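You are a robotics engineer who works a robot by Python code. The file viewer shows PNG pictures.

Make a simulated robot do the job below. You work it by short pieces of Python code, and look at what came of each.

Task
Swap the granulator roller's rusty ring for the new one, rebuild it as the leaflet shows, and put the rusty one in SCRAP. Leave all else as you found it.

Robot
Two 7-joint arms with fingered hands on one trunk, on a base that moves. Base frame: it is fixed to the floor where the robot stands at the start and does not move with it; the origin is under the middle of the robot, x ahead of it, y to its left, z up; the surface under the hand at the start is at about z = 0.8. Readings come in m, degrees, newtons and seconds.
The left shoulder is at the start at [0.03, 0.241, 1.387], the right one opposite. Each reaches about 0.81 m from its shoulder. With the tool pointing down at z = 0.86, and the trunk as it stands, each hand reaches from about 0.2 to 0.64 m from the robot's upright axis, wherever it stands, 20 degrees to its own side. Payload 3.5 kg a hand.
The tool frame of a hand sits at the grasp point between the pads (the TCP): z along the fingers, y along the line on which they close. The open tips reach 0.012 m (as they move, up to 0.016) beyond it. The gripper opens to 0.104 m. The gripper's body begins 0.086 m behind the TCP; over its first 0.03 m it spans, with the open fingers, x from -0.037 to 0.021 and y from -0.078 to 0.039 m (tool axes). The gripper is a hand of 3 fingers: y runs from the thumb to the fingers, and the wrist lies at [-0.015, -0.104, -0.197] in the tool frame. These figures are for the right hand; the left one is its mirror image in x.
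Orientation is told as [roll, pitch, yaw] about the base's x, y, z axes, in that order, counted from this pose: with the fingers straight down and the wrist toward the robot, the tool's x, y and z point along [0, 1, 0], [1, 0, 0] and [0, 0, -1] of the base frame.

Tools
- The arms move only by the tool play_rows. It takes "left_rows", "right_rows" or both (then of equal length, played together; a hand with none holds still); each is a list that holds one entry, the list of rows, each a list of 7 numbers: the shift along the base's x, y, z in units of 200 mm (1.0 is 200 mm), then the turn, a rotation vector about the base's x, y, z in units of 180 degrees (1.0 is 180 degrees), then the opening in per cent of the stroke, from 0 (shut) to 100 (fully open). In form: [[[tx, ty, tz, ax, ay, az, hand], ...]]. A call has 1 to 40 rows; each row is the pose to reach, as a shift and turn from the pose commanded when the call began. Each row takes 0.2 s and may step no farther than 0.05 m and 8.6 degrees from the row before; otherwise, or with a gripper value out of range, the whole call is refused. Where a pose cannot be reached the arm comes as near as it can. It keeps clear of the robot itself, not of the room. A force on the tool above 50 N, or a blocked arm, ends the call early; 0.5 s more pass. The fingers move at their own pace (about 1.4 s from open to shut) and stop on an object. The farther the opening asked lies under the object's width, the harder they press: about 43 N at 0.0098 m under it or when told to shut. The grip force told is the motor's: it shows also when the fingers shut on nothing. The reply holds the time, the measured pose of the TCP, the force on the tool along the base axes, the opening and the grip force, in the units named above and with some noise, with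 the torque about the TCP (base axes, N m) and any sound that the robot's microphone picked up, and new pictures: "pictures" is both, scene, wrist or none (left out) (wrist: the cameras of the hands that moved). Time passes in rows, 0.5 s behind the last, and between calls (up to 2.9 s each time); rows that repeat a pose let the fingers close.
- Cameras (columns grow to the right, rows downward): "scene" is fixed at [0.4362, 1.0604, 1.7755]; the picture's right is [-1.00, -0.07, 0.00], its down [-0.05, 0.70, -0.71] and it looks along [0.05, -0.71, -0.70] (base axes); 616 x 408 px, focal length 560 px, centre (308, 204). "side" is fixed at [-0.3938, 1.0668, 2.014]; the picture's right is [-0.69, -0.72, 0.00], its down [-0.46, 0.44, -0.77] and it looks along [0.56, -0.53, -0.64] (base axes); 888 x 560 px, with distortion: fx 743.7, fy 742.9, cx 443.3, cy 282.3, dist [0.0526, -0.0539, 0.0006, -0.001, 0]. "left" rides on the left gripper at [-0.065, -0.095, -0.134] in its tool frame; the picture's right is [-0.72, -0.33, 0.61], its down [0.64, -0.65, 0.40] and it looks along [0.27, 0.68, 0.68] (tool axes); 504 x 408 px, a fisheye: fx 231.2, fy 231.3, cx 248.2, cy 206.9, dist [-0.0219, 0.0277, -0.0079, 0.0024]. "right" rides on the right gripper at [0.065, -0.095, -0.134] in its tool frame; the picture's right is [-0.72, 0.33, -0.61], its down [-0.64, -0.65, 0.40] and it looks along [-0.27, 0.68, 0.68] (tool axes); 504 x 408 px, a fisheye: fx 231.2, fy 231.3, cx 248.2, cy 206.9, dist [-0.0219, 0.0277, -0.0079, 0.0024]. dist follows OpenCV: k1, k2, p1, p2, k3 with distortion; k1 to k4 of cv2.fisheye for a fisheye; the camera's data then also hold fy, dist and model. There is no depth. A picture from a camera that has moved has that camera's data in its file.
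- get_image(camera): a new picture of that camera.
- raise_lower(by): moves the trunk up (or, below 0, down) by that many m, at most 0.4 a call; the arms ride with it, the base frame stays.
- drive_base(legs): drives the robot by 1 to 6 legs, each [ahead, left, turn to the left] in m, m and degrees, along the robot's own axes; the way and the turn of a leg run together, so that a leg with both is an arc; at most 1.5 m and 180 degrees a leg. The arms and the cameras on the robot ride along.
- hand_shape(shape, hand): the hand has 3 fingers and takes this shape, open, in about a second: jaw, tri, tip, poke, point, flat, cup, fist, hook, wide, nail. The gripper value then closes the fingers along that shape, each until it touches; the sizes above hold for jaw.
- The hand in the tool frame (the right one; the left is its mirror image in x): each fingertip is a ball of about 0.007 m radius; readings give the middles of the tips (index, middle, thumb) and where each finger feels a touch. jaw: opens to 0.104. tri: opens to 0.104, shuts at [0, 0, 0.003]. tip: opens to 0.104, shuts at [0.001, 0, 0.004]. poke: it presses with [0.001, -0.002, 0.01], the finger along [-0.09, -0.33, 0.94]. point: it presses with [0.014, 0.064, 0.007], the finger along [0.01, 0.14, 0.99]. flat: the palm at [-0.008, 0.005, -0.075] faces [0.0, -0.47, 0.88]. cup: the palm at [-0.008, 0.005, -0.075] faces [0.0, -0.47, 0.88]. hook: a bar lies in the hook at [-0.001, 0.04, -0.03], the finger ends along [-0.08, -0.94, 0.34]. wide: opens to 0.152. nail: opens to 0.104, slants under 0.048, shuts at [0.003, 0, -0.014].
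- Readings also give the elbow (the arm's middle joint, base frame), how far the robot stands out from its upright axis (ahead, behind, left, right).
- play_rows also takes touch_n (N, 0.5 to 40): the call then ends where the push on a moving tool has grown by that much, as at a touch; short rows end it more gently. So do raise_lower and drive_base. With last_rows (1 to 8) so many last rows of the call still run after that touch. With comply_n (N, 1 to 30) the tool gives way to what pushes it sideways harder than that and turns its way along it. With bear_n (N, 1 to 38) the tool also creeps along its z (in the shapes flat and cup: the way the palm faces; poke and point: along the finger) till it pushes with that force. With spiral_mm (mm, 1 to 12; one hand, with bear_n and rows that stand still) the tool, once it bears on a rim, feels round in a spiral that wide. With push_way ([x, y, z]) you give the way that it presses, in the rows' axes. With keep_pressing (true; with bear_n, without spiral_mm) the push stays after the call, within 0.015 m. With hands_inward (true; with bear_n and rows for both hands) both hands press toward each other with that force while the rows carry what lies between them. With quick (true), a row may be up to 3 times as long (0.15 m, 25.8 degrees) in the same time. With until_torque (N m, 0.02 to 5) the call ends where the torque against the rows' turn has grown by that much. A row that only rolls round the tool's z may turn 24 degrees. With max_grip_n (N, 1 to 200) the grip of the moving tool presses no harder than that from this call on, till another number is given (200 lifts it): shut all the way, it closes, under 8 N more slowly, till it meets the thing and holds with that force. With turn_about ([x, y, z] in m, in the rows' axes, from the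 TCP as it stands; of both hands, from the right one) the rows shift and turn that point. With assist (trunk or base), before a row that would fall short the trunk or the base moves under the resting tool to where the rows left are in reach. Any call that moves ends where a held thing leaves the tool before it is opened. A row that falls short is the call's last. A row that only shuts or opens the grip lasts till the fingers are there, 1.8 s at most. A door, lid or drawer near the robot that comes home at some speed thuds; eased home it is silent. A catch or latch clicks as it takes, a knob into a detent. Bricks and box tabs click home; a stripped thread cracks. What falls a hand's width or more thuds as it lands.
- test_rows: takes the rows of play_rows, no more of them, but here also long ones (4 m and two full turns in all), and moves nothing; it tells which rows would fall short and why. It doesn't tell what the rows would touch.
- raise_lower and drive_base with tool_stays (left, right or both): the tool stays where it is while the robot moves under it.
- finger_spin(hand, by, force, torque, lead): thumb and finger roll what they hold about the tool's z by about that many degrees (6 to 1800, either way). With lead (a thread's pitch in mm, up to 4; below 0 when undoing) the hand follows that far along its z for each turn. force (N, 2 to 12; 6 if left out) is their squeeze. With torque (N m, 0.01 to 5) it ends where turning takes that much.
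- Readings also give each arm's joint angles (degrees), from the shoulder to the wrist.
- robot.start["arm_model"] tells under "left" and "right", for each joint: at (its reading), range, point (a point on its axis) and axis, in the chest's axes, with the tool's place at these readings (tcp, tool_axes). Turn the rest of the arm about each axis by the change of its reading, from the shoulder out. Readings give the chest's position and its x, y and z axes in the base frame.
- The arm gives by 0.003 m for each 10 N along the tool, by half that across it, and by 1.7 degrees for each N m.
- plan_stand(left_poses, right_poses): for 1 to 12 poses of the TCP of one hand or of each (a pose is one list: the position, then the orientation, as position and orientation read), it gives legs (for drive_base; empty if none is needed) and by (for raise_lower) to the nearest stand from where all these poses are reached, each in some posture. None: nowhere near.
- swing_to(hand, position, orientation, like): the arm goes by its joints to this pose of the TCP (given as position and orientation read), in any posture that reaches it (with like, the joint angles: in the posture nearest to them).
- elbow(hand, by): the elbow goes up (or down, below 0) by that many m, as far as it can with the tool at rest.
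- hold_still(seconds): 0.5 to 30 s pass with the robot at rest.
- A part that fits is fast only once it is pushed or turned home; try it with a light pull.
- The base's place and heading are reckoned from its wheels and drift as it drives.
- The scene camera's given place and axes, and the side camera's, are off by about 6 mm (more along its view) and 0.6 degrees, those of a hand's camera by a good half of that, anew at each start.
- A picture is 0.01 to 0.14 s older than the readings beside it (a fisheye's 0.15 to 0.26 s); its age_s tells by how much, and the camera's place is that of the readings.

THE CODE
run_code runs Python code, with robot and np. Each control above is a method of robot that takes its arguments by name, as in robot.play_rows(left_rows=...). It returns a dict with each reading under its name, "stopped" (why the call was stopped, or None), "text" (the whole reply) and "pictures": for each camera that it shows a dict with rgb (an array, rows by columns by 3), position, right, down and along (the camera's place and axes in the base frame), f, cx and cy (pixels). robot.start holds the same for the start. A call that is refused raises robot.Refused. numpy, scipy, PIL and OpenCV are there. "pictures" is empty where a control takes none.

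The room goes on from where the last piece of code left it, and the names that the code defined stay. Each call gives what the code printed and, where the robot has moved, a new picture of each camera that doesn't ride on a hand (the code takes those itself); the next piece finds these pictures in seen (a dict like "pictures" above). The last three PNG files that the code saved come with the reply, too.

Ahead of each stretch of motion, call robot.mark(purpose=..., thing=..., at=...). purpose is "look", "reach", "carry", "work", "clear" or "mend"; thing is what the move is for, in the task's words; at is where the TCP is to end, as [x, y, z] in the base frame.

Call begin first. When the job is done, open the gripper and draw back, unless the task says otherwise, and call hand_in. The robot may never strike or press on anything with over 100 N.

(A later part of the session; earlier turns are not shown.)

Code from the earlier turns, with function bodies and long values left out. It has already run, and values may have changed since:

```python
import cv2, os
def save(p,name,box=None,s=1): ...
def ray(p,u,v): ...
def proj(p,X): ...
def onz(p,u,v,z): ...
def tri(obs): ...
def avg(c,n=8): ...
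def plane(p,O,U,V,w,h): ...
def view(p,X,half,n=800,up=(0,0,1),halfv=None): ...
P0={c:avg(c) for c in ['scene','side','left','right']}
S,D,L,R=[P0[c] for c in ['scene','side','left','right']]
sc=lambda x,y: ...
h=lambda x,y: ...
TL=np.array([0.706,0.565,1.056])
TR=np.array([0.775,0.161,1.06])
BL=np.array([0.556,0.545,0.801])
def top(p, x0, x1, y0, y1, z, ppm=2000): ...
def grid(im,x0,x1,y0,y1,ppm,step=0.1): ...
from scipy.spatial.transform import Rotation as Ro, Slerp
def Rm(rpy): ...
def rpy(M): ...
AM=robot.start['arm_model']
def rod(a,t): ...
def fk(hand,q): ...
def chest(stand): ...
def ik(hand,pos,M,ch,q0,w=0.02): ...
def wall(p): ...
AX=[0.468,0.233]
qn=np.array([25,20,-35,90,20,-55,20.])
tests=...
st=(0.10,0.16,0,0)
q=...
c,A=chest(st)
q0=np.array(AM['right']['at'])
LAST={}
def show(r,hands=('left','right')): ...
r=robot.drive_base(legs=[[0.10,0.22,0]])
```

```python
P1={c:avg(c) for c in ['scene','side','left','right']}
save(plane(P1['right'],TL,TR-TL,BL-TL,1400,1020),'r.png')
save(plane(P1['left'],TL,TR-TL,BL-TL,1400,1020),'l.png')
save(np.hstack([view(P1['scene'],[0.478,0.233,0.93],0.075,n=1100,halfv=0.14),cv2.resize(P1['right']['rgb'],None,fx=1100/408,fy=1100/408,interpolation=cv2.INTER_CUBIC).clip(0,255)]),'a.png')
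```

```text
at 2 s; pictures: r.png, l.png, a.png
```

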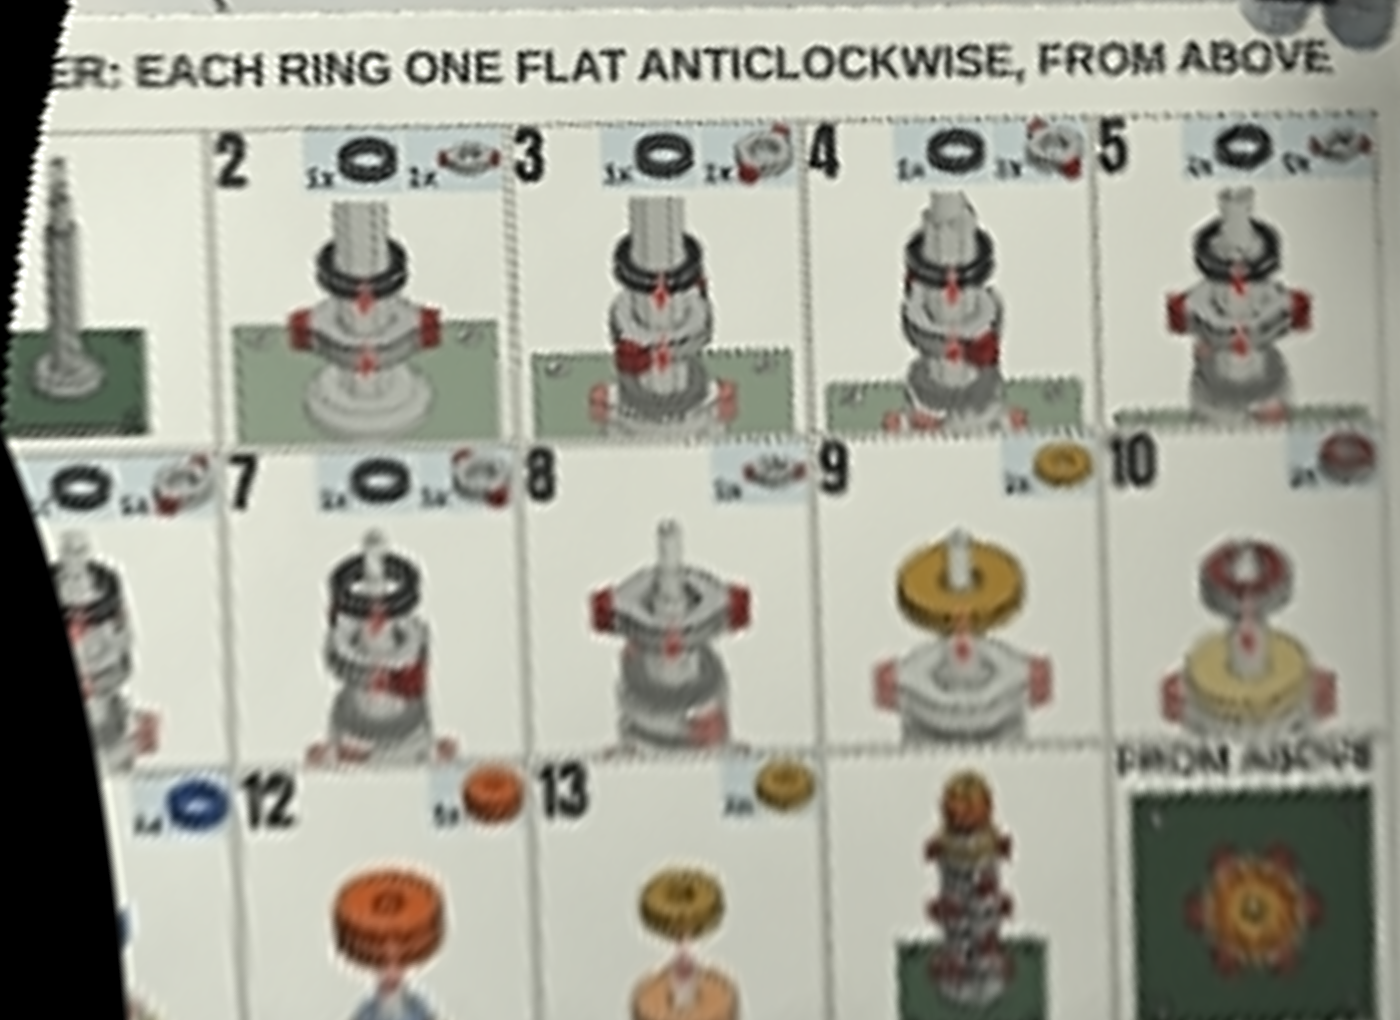

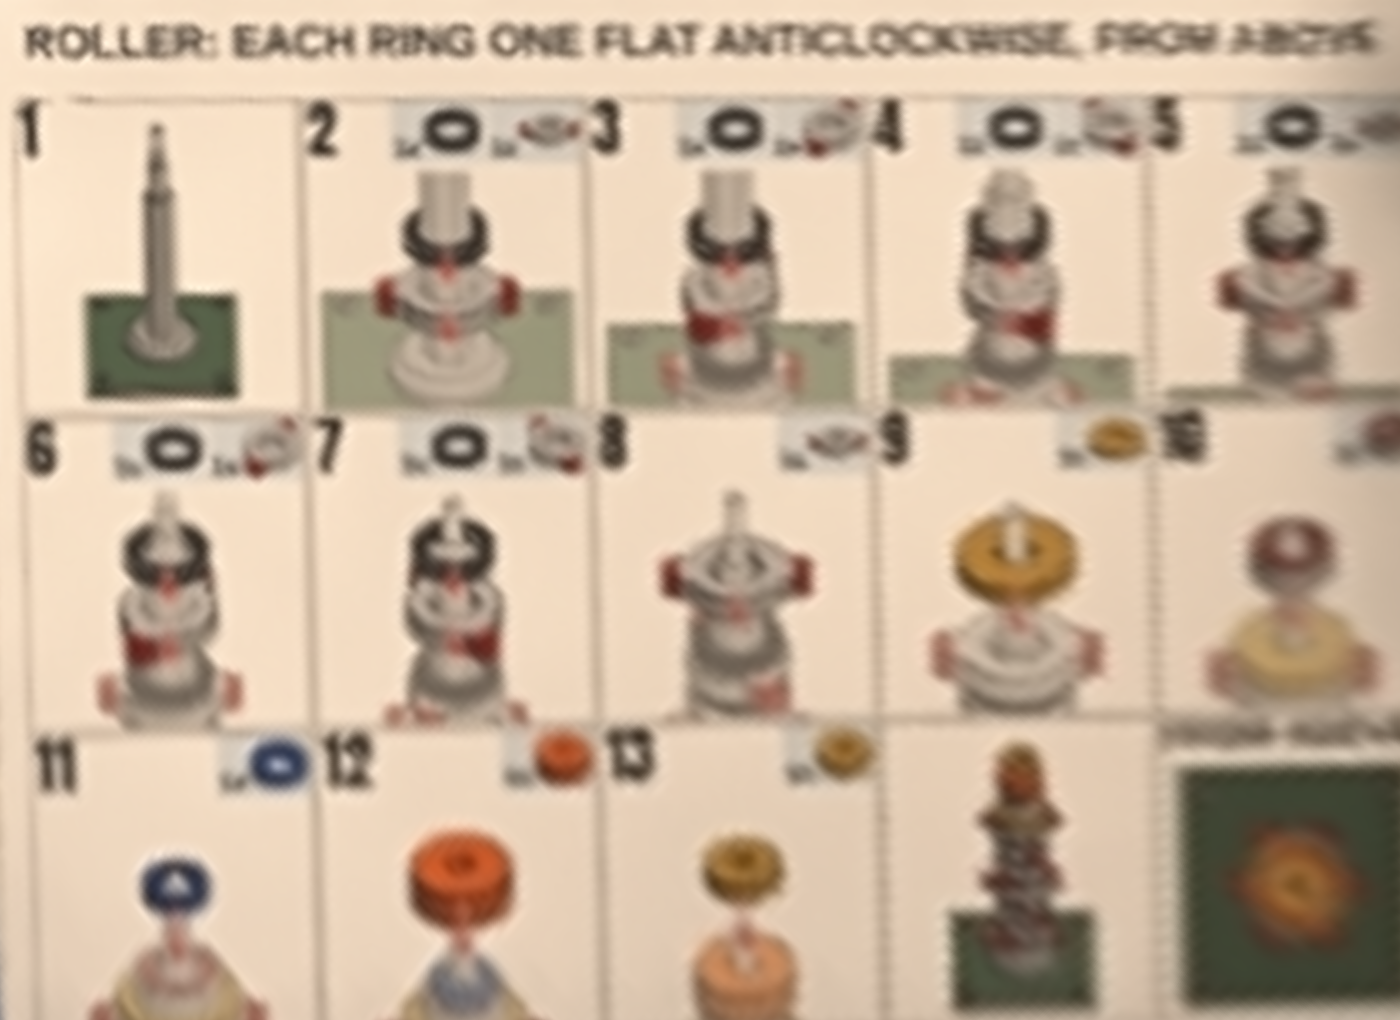

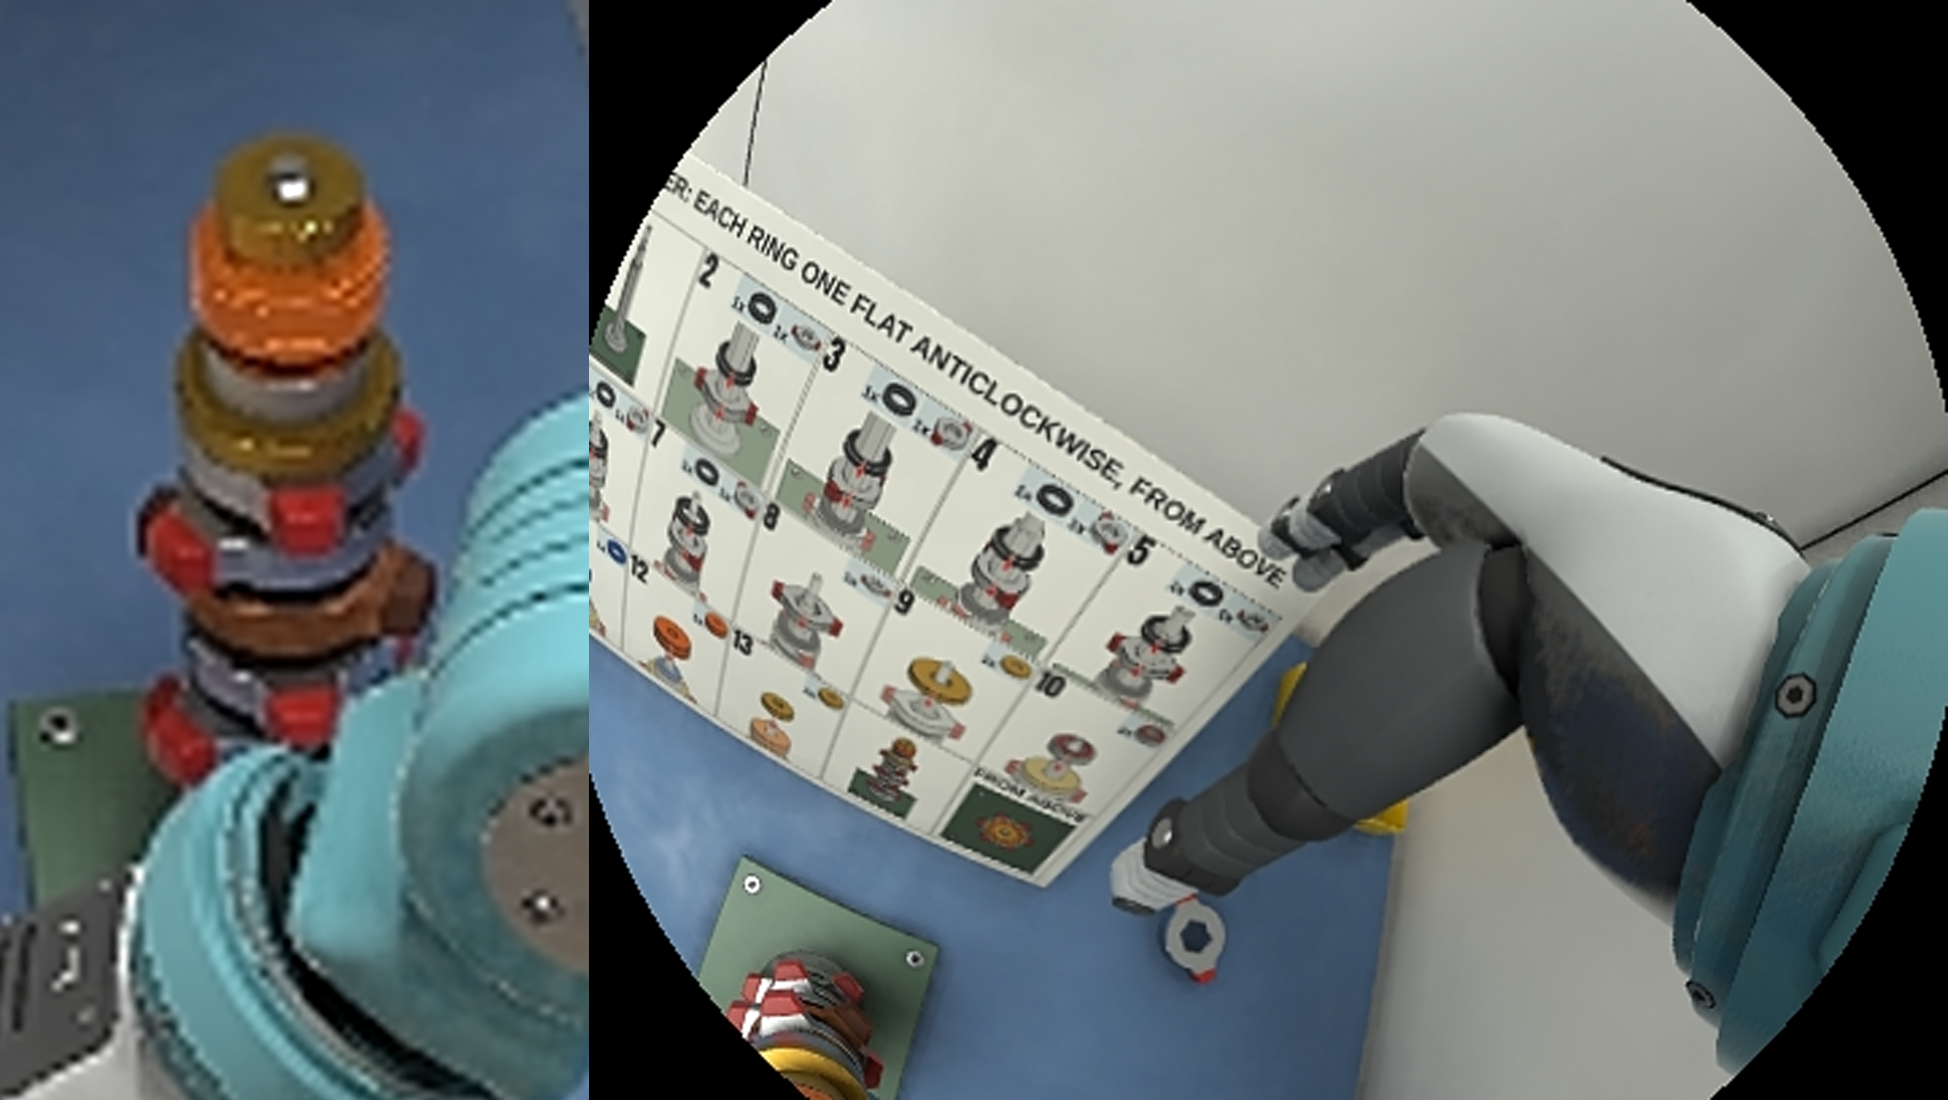

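```python
CH=(np.array(LAST['chest position']),np.array(LAST['chest axes']).T)
CAMT={'left':(np.array([-0.065,-0.095,-0.134]),),'right':(np.array([0.065,-0.095,-0.134]),)}
# nominal mount from the start readings
MNT={}
for hd in ['left','right']:
    p=P1[hd];Rc=np.array([p['right'],p['down'],p['along']]).T
    M=Rm(LAST[hd+'_orientation']);MNT[hd]=(M.T@(p['position']-np.array(LAST[hd+'_position'])),M.T@Rc);print(hd,MNT[hd][0],'\n',MNT[hd][1].T)
def camat(hd,pos,M):
    p={k:v for k,v in P1[hd].items() if k!='rgb'};p['position']=np.array(pos)+M@MNT[hd][0];Rc=M@MNT[hd][1]
    p['right'],p['down'],p['along']=Rc.T;return p
for pos,o in [([0.54,0.03,0.96],[0,0,70]),([0.54,0.04,0.97],[0,-10,70]),([0.55,0.04,0.96],[10,-10,75])]:
    cam=camat('right',pos,Rm(o));print(cam['position'],proj(cam,[AX+[z] for z in (0.81,0.92,1.05,1.1)]).round())
    q,e,er,mg,el=ik('right',pos,Rm(o),CH,np.array([30,15,-35,80,60,-60,-30.]));print(q.round(),e,mg,el,wall(el))
```

```text
left [-0.0659 -0.0949 -0.1358] 
 [[-0.7191 -0.3248  0.6142]
 [ 0.6409 -0.6516  0.4057]
 [ 0.2685  0.6855  0.6768]]
right [ 0.0648 -0.0946 -0.1348] 
 [[-0.7184  0.3272 -0.6139]
 [-0.6421 -0.6513  0.4042]
 [-0.2676  0.6846  0.678 ]]
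[ 0.4467 -0.0367  1.0948] [[162. 145.]
 [193.  98.]
 [254.  21.]
 [285. -11.]]
[ 30.  38. -40.  89.  72. -62. -46.] 1.0299164055041583e-05 52.83281932018627 [ 0.2672 -0.1951  1.1788] 0.13571698054652986
[ 0.4392 -0.0474  1.0863] [[143. 171.]
 [175. 122.]
 [235.  47.]
 [265.  17.]]
[ 23.  37. -31.  90.  79. -60. -56.] 2.039615319857275e-06 54.31263918161167 [ 0.2449 -0.1903  1.1623] 0.14440366439354616
[ 0.4803 -0.0637  1.0854] [[160. 185.]
 [184. 134.]
 [229.  53.]
 [251.  20.]]
[ 35.  33. -40.  70.  93. -69. -66.] 1.3151223156689789e-06 46.19073218039394 [ 0.2956 -0.1725  1.1817] 0.15272568038574943
at 2 s; pictures: none, as the robot has not moved
```

```python
nL=np.cross(TR-TL,BL-TL);nL/=np.linalg.norm(nL)
def d_leaf(X):
    U=TR-TL;V=BL-TL;a=np.clip((X-TL)@U/(U@U),0,1);b=np.clip((X-TL)@V/(V@V),0,1);return np.linalg.norm(X-(TL+a*U+b*V))
def d_shaft(X): return np.linalg.norm(X-np.array([AX[0],AX[1],np.clip(X[2],0.8,1.055)]))
def handpts(hd,pos,M):
    s=1 if hd=='right' else -1
    return [pos+M@np.array([s*a,b,c]) for a,b,c in [(0,0.07,0.005),(0,-0.065,0.005),(0,0.07,-0.05),(0,0,-0.1),(0.065,-0.095,-0.134),(-0.015,-0.104,-0.197)]]
c,A=CH;q0=np.array(LAST['right_joint angles']);qp=q.copy()
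for s in np.linspace(0,1,13):
    a,B,pts=fk('right',q0+(qp-q0)*s);hp=handpts('right',A@a+c,A@B)
    print(round(s,2),A@a+c,'leaf %.3f shaft %.3f wall %.2f'%(min(map(d_leaf,hp)),min(map(d_shaft,hp)),min(min(map(wall,hp)),wall(A@pts[3]+c))))
```

```text
0.0 [0.6564 0.2097 1.1118] leaf 0.062 shaft 0.136 wall 0.29
0.08 [0.6236 0.2709 1.1005] leaf 0.067 shaft 0.110 wall 0.27
0.17 [0.5974 0.3182 1.1297] leaf 0.095 shaft 0.139 wall 0.26
0.25 [0.5961 0.3378 1.1864] leaf 0.127 shaft 0.200 wall 0.25
0.33 [0.6269 0.3215 1.2465] leaf 0.146 shaft 0.242 wall 0.24
0.42 [0.6826 0.2701 1.2833] leaf 0.151 shaft 0.258 wall 0.23
0.5 [0.7444 0.1944 1.2782] leaf 0.135 shaft 0.265 wall 0.22
0.58 [0.7897 0.1125 1.2275] leaf 0.095 shaft 0.274 wall 0.20
0.67 [0.8009 0.044  1.144 ] leaf 0.064 shaft 0.287 wall 0.19
0.75 [0.7717 0.0038 1.052 ] leaf 0.079 shaft 0.293 wall 0.18
0.83 [ 0.709  -0.0037  0.9789] leaf 0.089 shaft 0.271 wall 0.17
0.92 [0.6289 0.0139 0.9455] leaf 0.085 shaft 0.219 wall 0.16
1.0 [0.55 0.04 0.96] leaf 0.139 shaft 0.160 wall 0.15
at 2 s; pictures: none, as the robot has not moved
```

```python
robot.mark(purpose='reach',thing='rusty ring',at=[0.55,0.04,0.96])
try:
    r=robot.swing_to(hand='right',position=[0.55,0.04,0.96],orientation=[10,-10,75],like=[float(x) for x in qp]);show(r)
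    P2={c:avg(c) for c in ['scene','right']}
    save(P2['right'],'r.png',s=2)
    save(view(P2['right'],[0.468,0.233,0.95],0.075,n=1200,halfv=0.13),'a.png')
except robot.Refused as e: print('refused',e)
```

```text
t 7.8 stopped: None
left pos [0.5019, 0.6209, 1.1185] ori [-0.1, 0.1, 0.0] F [0.3, 0.5, 0.3] T [0.0, -0.04, -0.02] w 0.1037 gf 0.1
   q [2.1, 41.7, 17.7, 123.3, 43.7, -89.5, 10.2] elbow [0.1649, 0.6645, 1.168] tips [[-0.0063, 0.0576, 0.003], [0.0118, 0.0595, 0.0039], [0.0001, -0.059, 0.0016]]
right pos [0.5504, 0.04, 0.9593] ori [9.9, -10.0, 74.8] F [0.2, -0.4, -0.9] T [0.03, -0.02, 0.04] w 0.1035 gf 0.0
   q [34.2, 32.4, -37.3, 70.6, 90.5, -70.2, -65.3] elbow [0.2935, -0.1702, 1.1791] tips [[0.0059, 0.0578, 0.0024], [-0.0116, 0.0586, 0.0039], [0.0003, -0.0591, 0.0021]]
  | chest position: [0.1134, 0.2188, 1.3876]
at 8 s; pictures: scene, side, r.png, a.png
```

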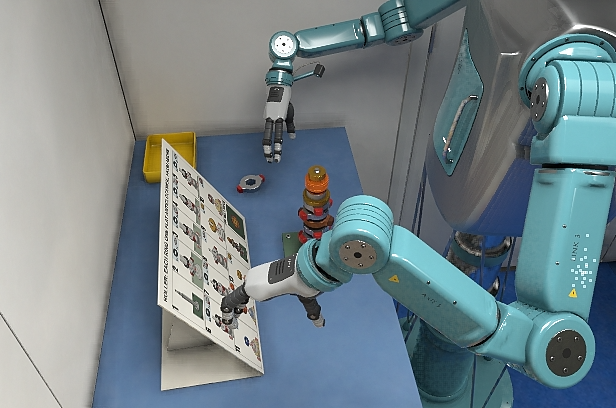

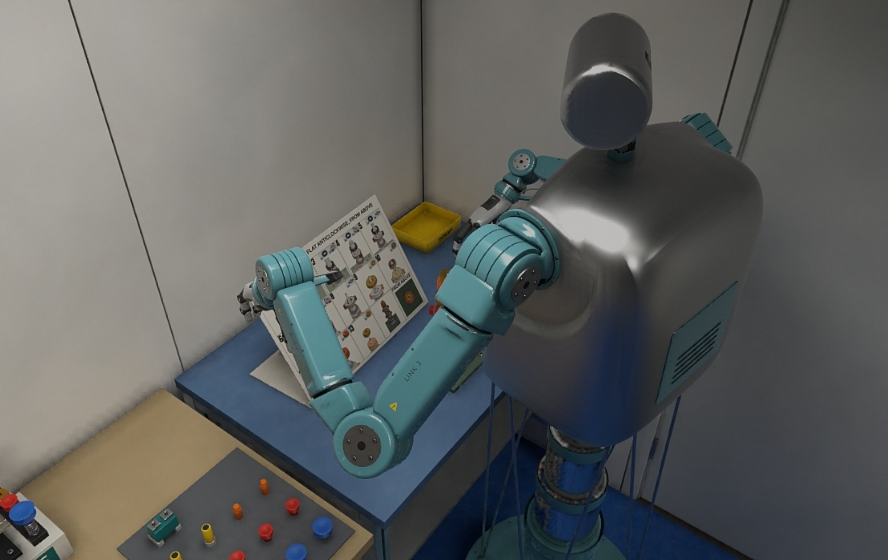

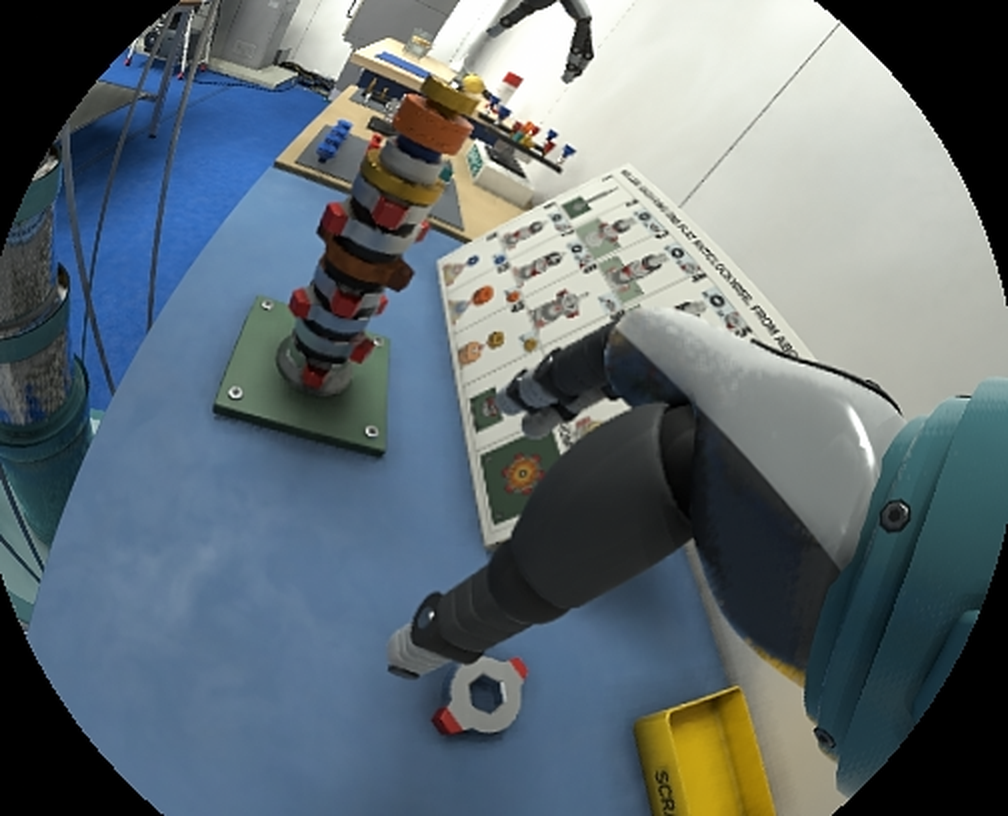

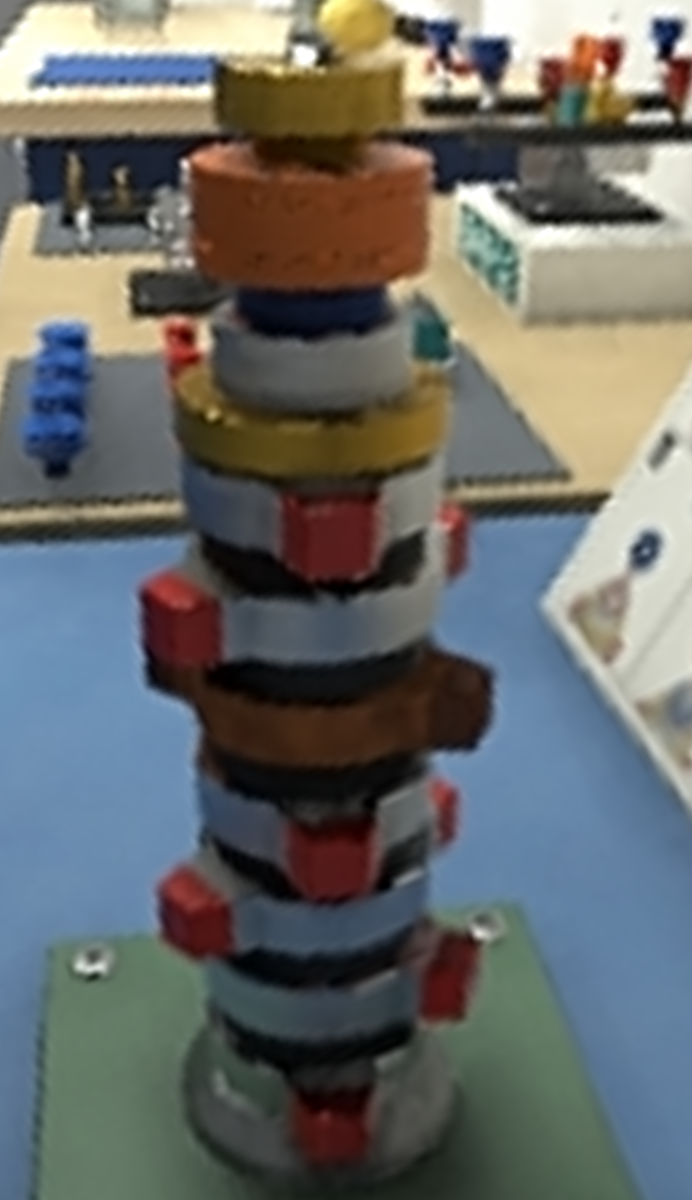

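```python
P2['side']=avg('side');P2['left']=avg('left')
a=P1['scene']['rgb'][120:400,135:290];b_=P2['scene']['rgb'][120:400,135:290]
save(np.hstack([a,b_]),'a.png',s=4)
ims=[]
bx=(0.38,0.56,0.145,0.325)
for p in [P0['scene'],P0['left'],P0['right'],P1['right'],P2['right'],P2['left']]:
    ims.append(grid(top(p,*bx,0.812,3000),*bx,3000,0.05))
save(np.vstack([np.hstack(ims[:3]),np.hstack(ims[3:])]),'b.png')
```

```text
at 8 s; pictures: a.png, b.png
```

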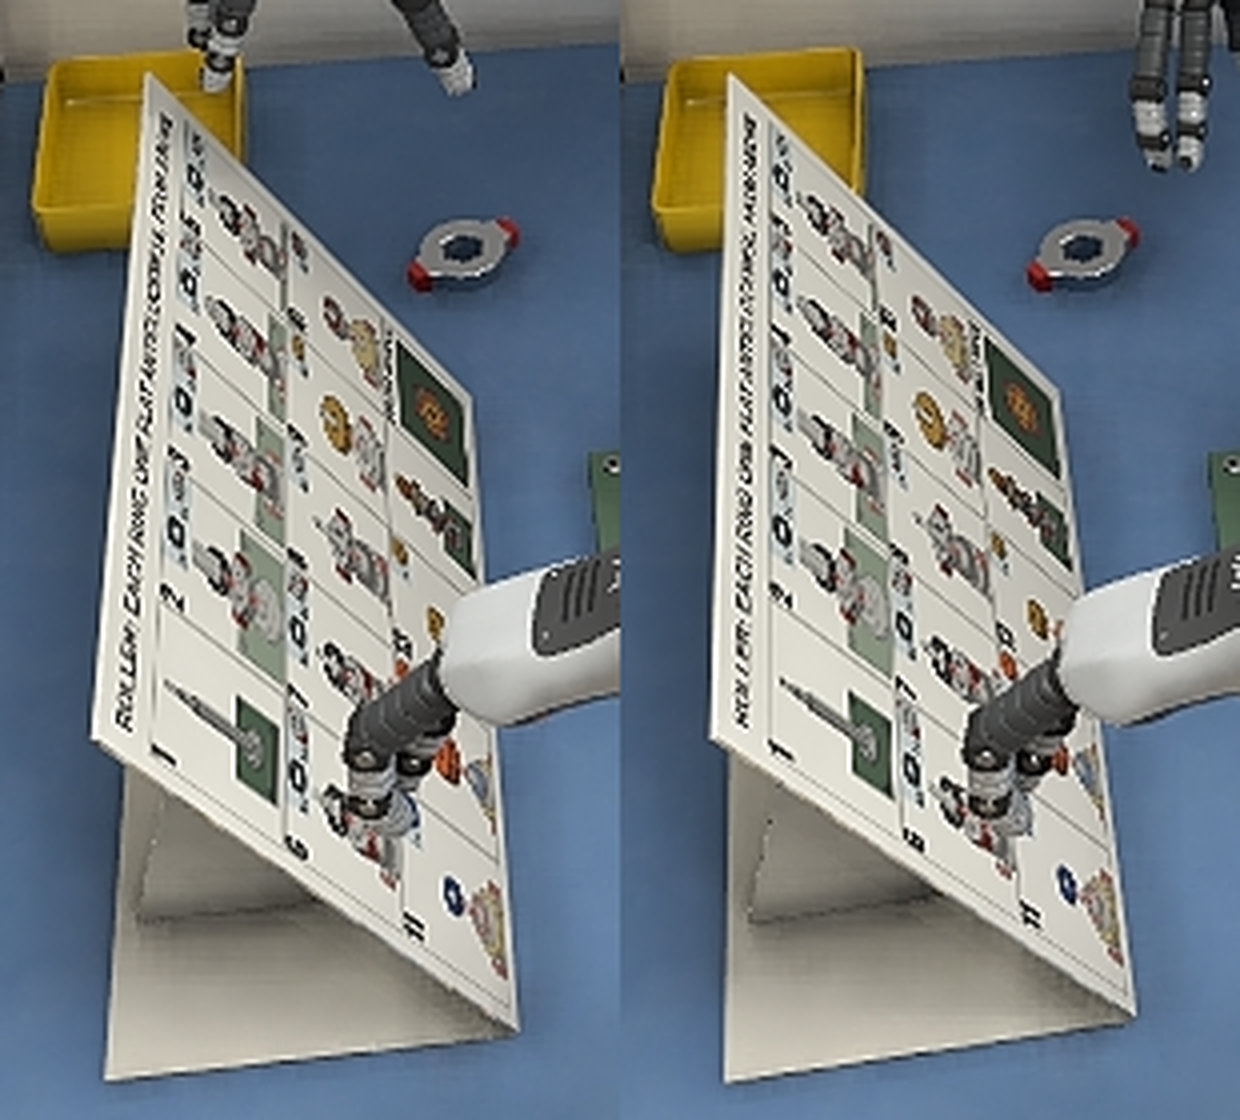

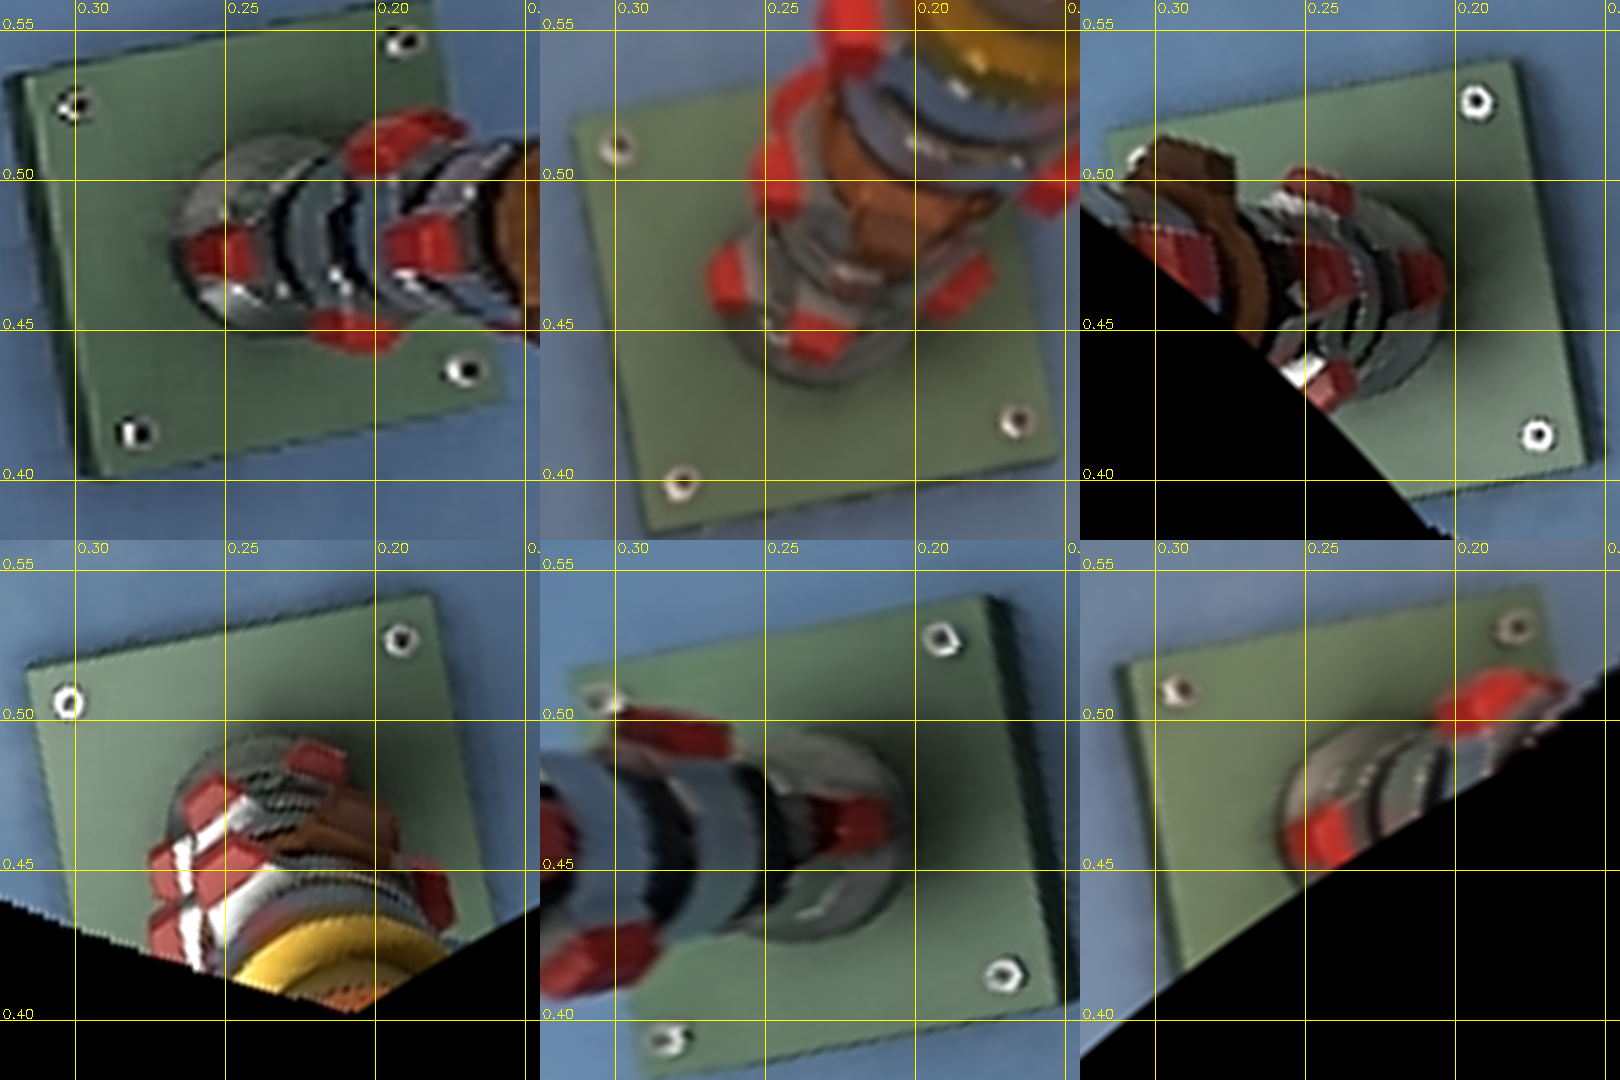

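```python
ps=[robot.get_image(camera='left')['pictures']['left'] for _ in range(6)]
print(np.array([p['position'] for p in ps]),np.array([p['along'] for p in ps]))
print('pixel noise',np.std([p['rgb'].astype(float) for p in ps],0).mean())
CMD={'left':[np.array([0.502,0.621,1.1185]),Rm([-0.1,0.1,0]),100.],'right':[np.array([0.55,0.04,0.96]),Rm([10,-10,75]),100.]}
def W(p,o=None,g=None,v=0.045,r=0.03): return dict(p=np.array(p,float),M=None if o is None else (Rm(o) if np.ndim(o)==1 else np.array(o)),g=g,v=v,r=r)
def plan(hand,wps,acc=0.014,wmax=8.0,start=None):
    p0,M0,g0=start or CMD[hand]
    Ps=[p0];Ms=[M0];Gs=[g0]
    for w in wps: Ps.append(w['p']);Ms.append(Ms[-1] if w['M'] is None else w['M']);Gs.append(Gs[-1] if w['g'] is None else w['g'])
    n=len(wps);Ls=[np.linalg.norm(Ps[i+1]-Ps[i]) for i in range(n)]
    sl=Slerp(np.arange(n+1),Ro.from_matrix(Ms))
    u=np.linspace(0,n,n*300+1);Pa=np.array(Ps)
    X=np.stack([np.interp(u,np.arange(n+1),Pa[:,k]) for k in range(3)],1)
    for i in range(1,n):
        if min(Ls[i-1],Ls[i])<1e-5: continue
        rr=min(wps[i-1]['r'],0.5*Ls[i-1],0.5*Ls[i])
        if rr<=0: continue
        a=rr/Ls[i-1];b=rr/Ls[i];m=(u>i-a)&(u<i+b)
        t=np.where(u[m]<i,0.5*(u[m]-(i-a))/a,0.5+0.5*(u[m]-i)/b)[:,None]
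        A_=Ps[i]+(Ps[i-1]-Ps[i])*a;B_=Ps[i]+(Ps[i+1]-Ps[i])*b
        X[m]=(1-t)**2*A_+2*t*(1-t)*Ps[i]+t**2*B_
    Rs=sl(u);dp=np.linalg.norm(np.diff(X,axis=0),axis=1);da=np.degrees((Rs[1:]*Rs[:-1].inv()).magnitude())
    ds=np.maximum(np.maximum(dp,da*0.045/wmax),1e-7)
    vm=np.array([wps[min(int(x),n-1)]['v'] for x in (u[1:]+u[:-1])/2])
    vm=np.minimum(vm*ds/np.maximum(dp,1e-9),0.045)
    v=np.r_[0,np.minimum(vm[1:],vm[:-1]),0]
    for i in range(1,len(v)): v[i]=min(v[i],np.sqrt(v[i-1]**2+2*acc*ds[i-1]))
    for i in range(len(v)-2,-1,-1): v[i]=min(v[i],np.sqrt(v[i+1]**2+2*acc*ds[i]))
    T=np.r_[0,np.cumsum(2*ds/(v[1:]+v[:-1]))];N=max(1,int(np.ceil(T[-1])))
    uu=np.interp(np.arange(1,N+1)*T[-1]/N,T,u);uu[-1]=n
    Xo=np.stack([np.interp(uu,u,X[:,k]) for k in range(3)],1)
    return [(Xo[i],sl(uu[i]).as_matrix(),float(np.interp(uu[i],np.arange(n+1),Gs))) for i in range(N)]
def torows(hand,poses):
    p0,M0,_=CMD[hand]
    return [[*map(float,(p-p0)/0.2),*map(float,Ro.from_matrix(M@M0.T).as_rotvec()/np.pi),float(g)] for p,M,g in poses]
def test(hand,poses):
    r=robot.test_rows(**{hand+'_rows':[torows(hand,poses)]});print(len(poses),'rows:',r['text'])
def play(hand,poses,quiet=False,**kw):
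    r=robot.play_rows(**{hand+'_rows':[torows(hand,poses)]},**kw)
    if r['stopped'] or any(k in kw for k in ('bear_n','comply_n','spiral_mm')):
        CMD[hand]=[np.array(r[hand+'_position']),Rm(r[hand+'_orientation']),poses[-1][2]]
    else: CMD[hand]=[poses[-1][0].copy(),poses[-1][1].copy(),poses[-1][2]]
    if not quiet: show(r,(hand,))
    else: LAST.clear();LAST.update(r)
    return r
def go(hand,wps,**kw): return play(hand,plan(hand,wps),**kw)
def stay(hand,g=None,n=1): 
    p,M,g0=CMD[hand];return [(p.copy(),M.copy(),g0 if g is None else g)]*n
pl=plan('left',[W([0.463,0.234,1.10],[0,0,-15],62)])
test('left',pl)
```

```text
[[0.4072 0.5552 1.2545]
 [0.4072 0.5552 1.2545]
 [0.4072 0.5552 1.2545]
 [0.4072 0.5552 1.2545]
 [0.4072 0.5552 1.2545]
 [0.4072 0.5552 1.2545]] [[ 0.6845  0.2676 -0.6781]
 [ 0.6845  0.2676 -0.6781]
 [ 0.6845  0.2676 -0.6781]
 [ 0.6845  0.2676 -0.6781]
 [ 0.6845  0.2676 -0.6781]
 [ 0.6845  0.2676 -0.6781]]
pixel noise 5.985601394183121
12 rows: every row is in reach
left fingertips at the last pose, as now bent (base frame): [[0.517, 0.213, 1.098], [0.523, 0.229, 1.097], [0.406, 0.249, 1.098]]
at 8 s; pictures: scene, side
```

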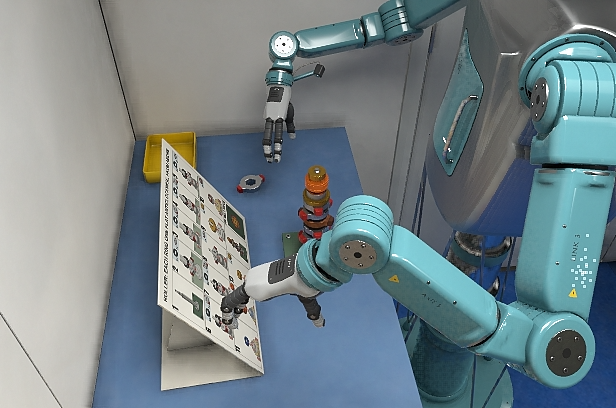

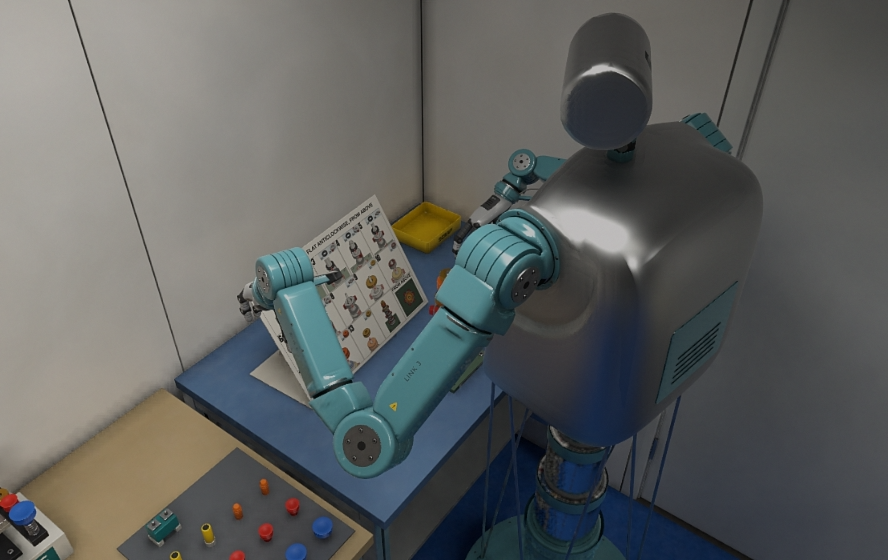

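```python
def vview(p,ax,z0,z1,half=0.06,ppm=5000):
    # vertical plane through the axis, facing the camera
    d=np.array([ax[0],ax[1],0])-p['position'];d[2]=0;d/=np.linalg.norm(d);rt=np.array([d[1],-d[0],0])
    O=np.array([ax[0],ax[1],z1])-half*rt;w=int(2*half*ppm)+1;hh=int(round((z1-z0)*ppm))+1
    im=np.ascontiguousarray(plane(p,O,2*half*rt,[0,0,z0-z1],w,hh).astype(np.uint8))
    def to(X):
        X=np.atleast_2d(X);Dd=X-p['position'];t=((O-p['position'])@d)/(Dd@d);Y=p['position']+Dd*t[:,None]
        return np.stack([(Y-O)@rt*ppm,(z1-Y[:,2])*ppm],1)
    for z in np.arange(np.ceil(z0*100)/100,z1,0.01):
        v=int(round((z1-z)*ppm));cv2.line(im,(0,v),(14,v),(255,0,255),1);cv2.putText(im,'%.2f'%z,(16,v+4),0,0.42,(255,0,255),1)
    return im,to
def circ(c,r,n=72,a0=0,a1=360):
    t=np.radians(np.linspace(a0,a1,n));return np.stack([c[0]+r*np.cos(t),c[1]+r*np.sin(t),c[2]+0*t],1)
def poly(im,uv,col=(0,255,0)):
    cv2.polylines(im,[np.round(uv*16).astype(np.int32)],False,col,1,cv2.LINE_AA,4)
P2['right']=avg('right',24)
im,to=vview(P2['right'],[0.460,0.237],0.80,1.09)
im2,_=vview(P1['scene'],[0.481,0.236],0.80,1.09)
save(np.hstack([im,im2]),'a.png')
```

```text
at 8 s; pictures: a.png
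```

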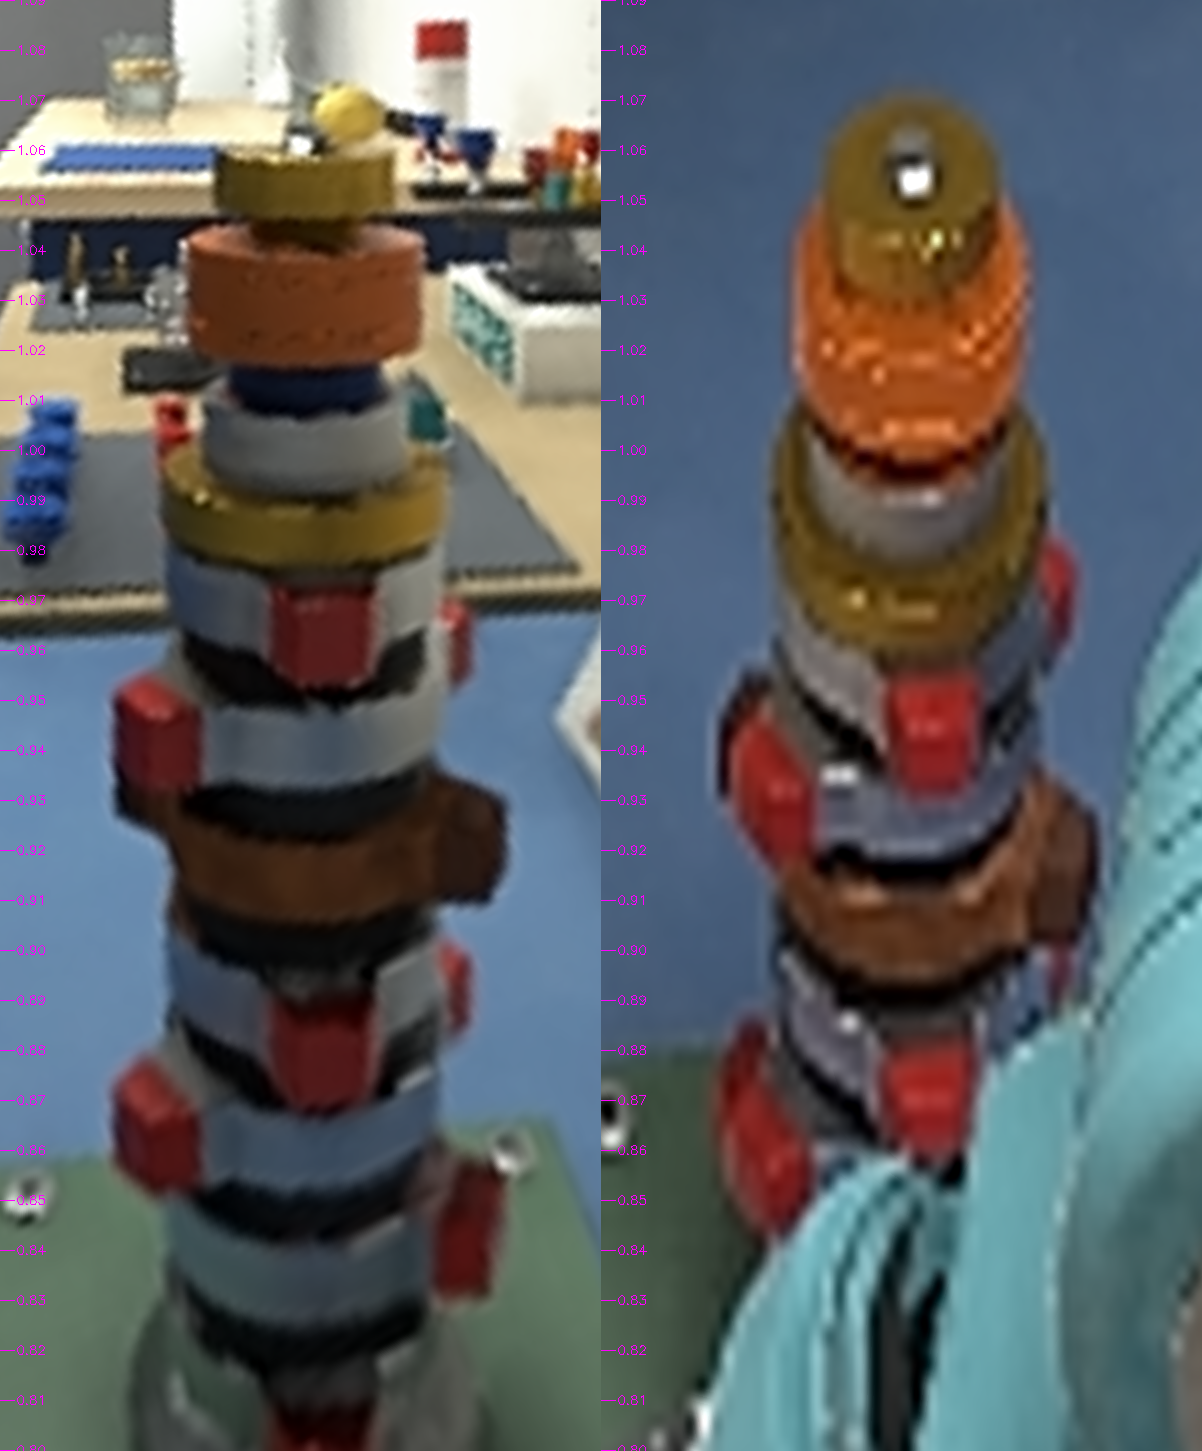

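```python
robot.mark(purpose='reach',thing='brass nut on top of the roller',at=[0.463,0.234,1.054])
r=robot.hand_shape(shape='tip',hand='left');show(r,('left',));tip_open=r['left_fingertips']
PT=avg('left',12)
r=go('left',[W([0.463,0.234,1.092],[0,0,-15],55)])
P3={c:avg(c,16) for c in ['scene','left','right']};R3=dict(r)
save(P3['left'],'l.png',s=2)
im,to=vview(P3['right'],[0.460,0.237],0.98,1.16,half=0.08)
save(im,'a.png')
```

```text
t 8.7 stopped: None
left pos [0.5019, 0.6209, 1.1184] ori [-0.1, 0.1, 0.0] F [0.0, -0.6, 0.9] T [-0.01, -0.01, 0.0] w 0.0986 gf 0.1
   q [2.1, 41.7, 17.7, 123.3, 43.7, -89.5, 10.2] elbow [0.1649, 0.6645, 1.168] tips [[-0.0006, 0.058, 0.0031], [0.0092, -0.0036, -0.046], [0.0001, -0.059, 0.0016]]
  | chest position: [0.1134, 0.2188, 1.3876]
t 11.6 stopped: None
left pos [0.4624, 0.2326, 1.0932] ori [0.4, -0.1, -14.8] F [0.2, 0.3, -0.1] T [-0.02, 0.01, -0.03] w 0.0536 gf 0.1
   q [29.3, 10.1, -53.7, 126.5, 4.0, -106.3, 43.6] elbow [0.2881, 0.4898, 1.1293] tips [[0.0005, 0.0357, 0.0035], [0.0091, -0.004, -0.0469], [-0.0009, -0.0362, 0.0035]]
  | left joints allow a turn about the tool's z of: [240.0, -20.0]
  | chest position: [0.112, 0.2171, 1.3873]
at 12 s; pictures: scene, side, l.png, a.png
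```

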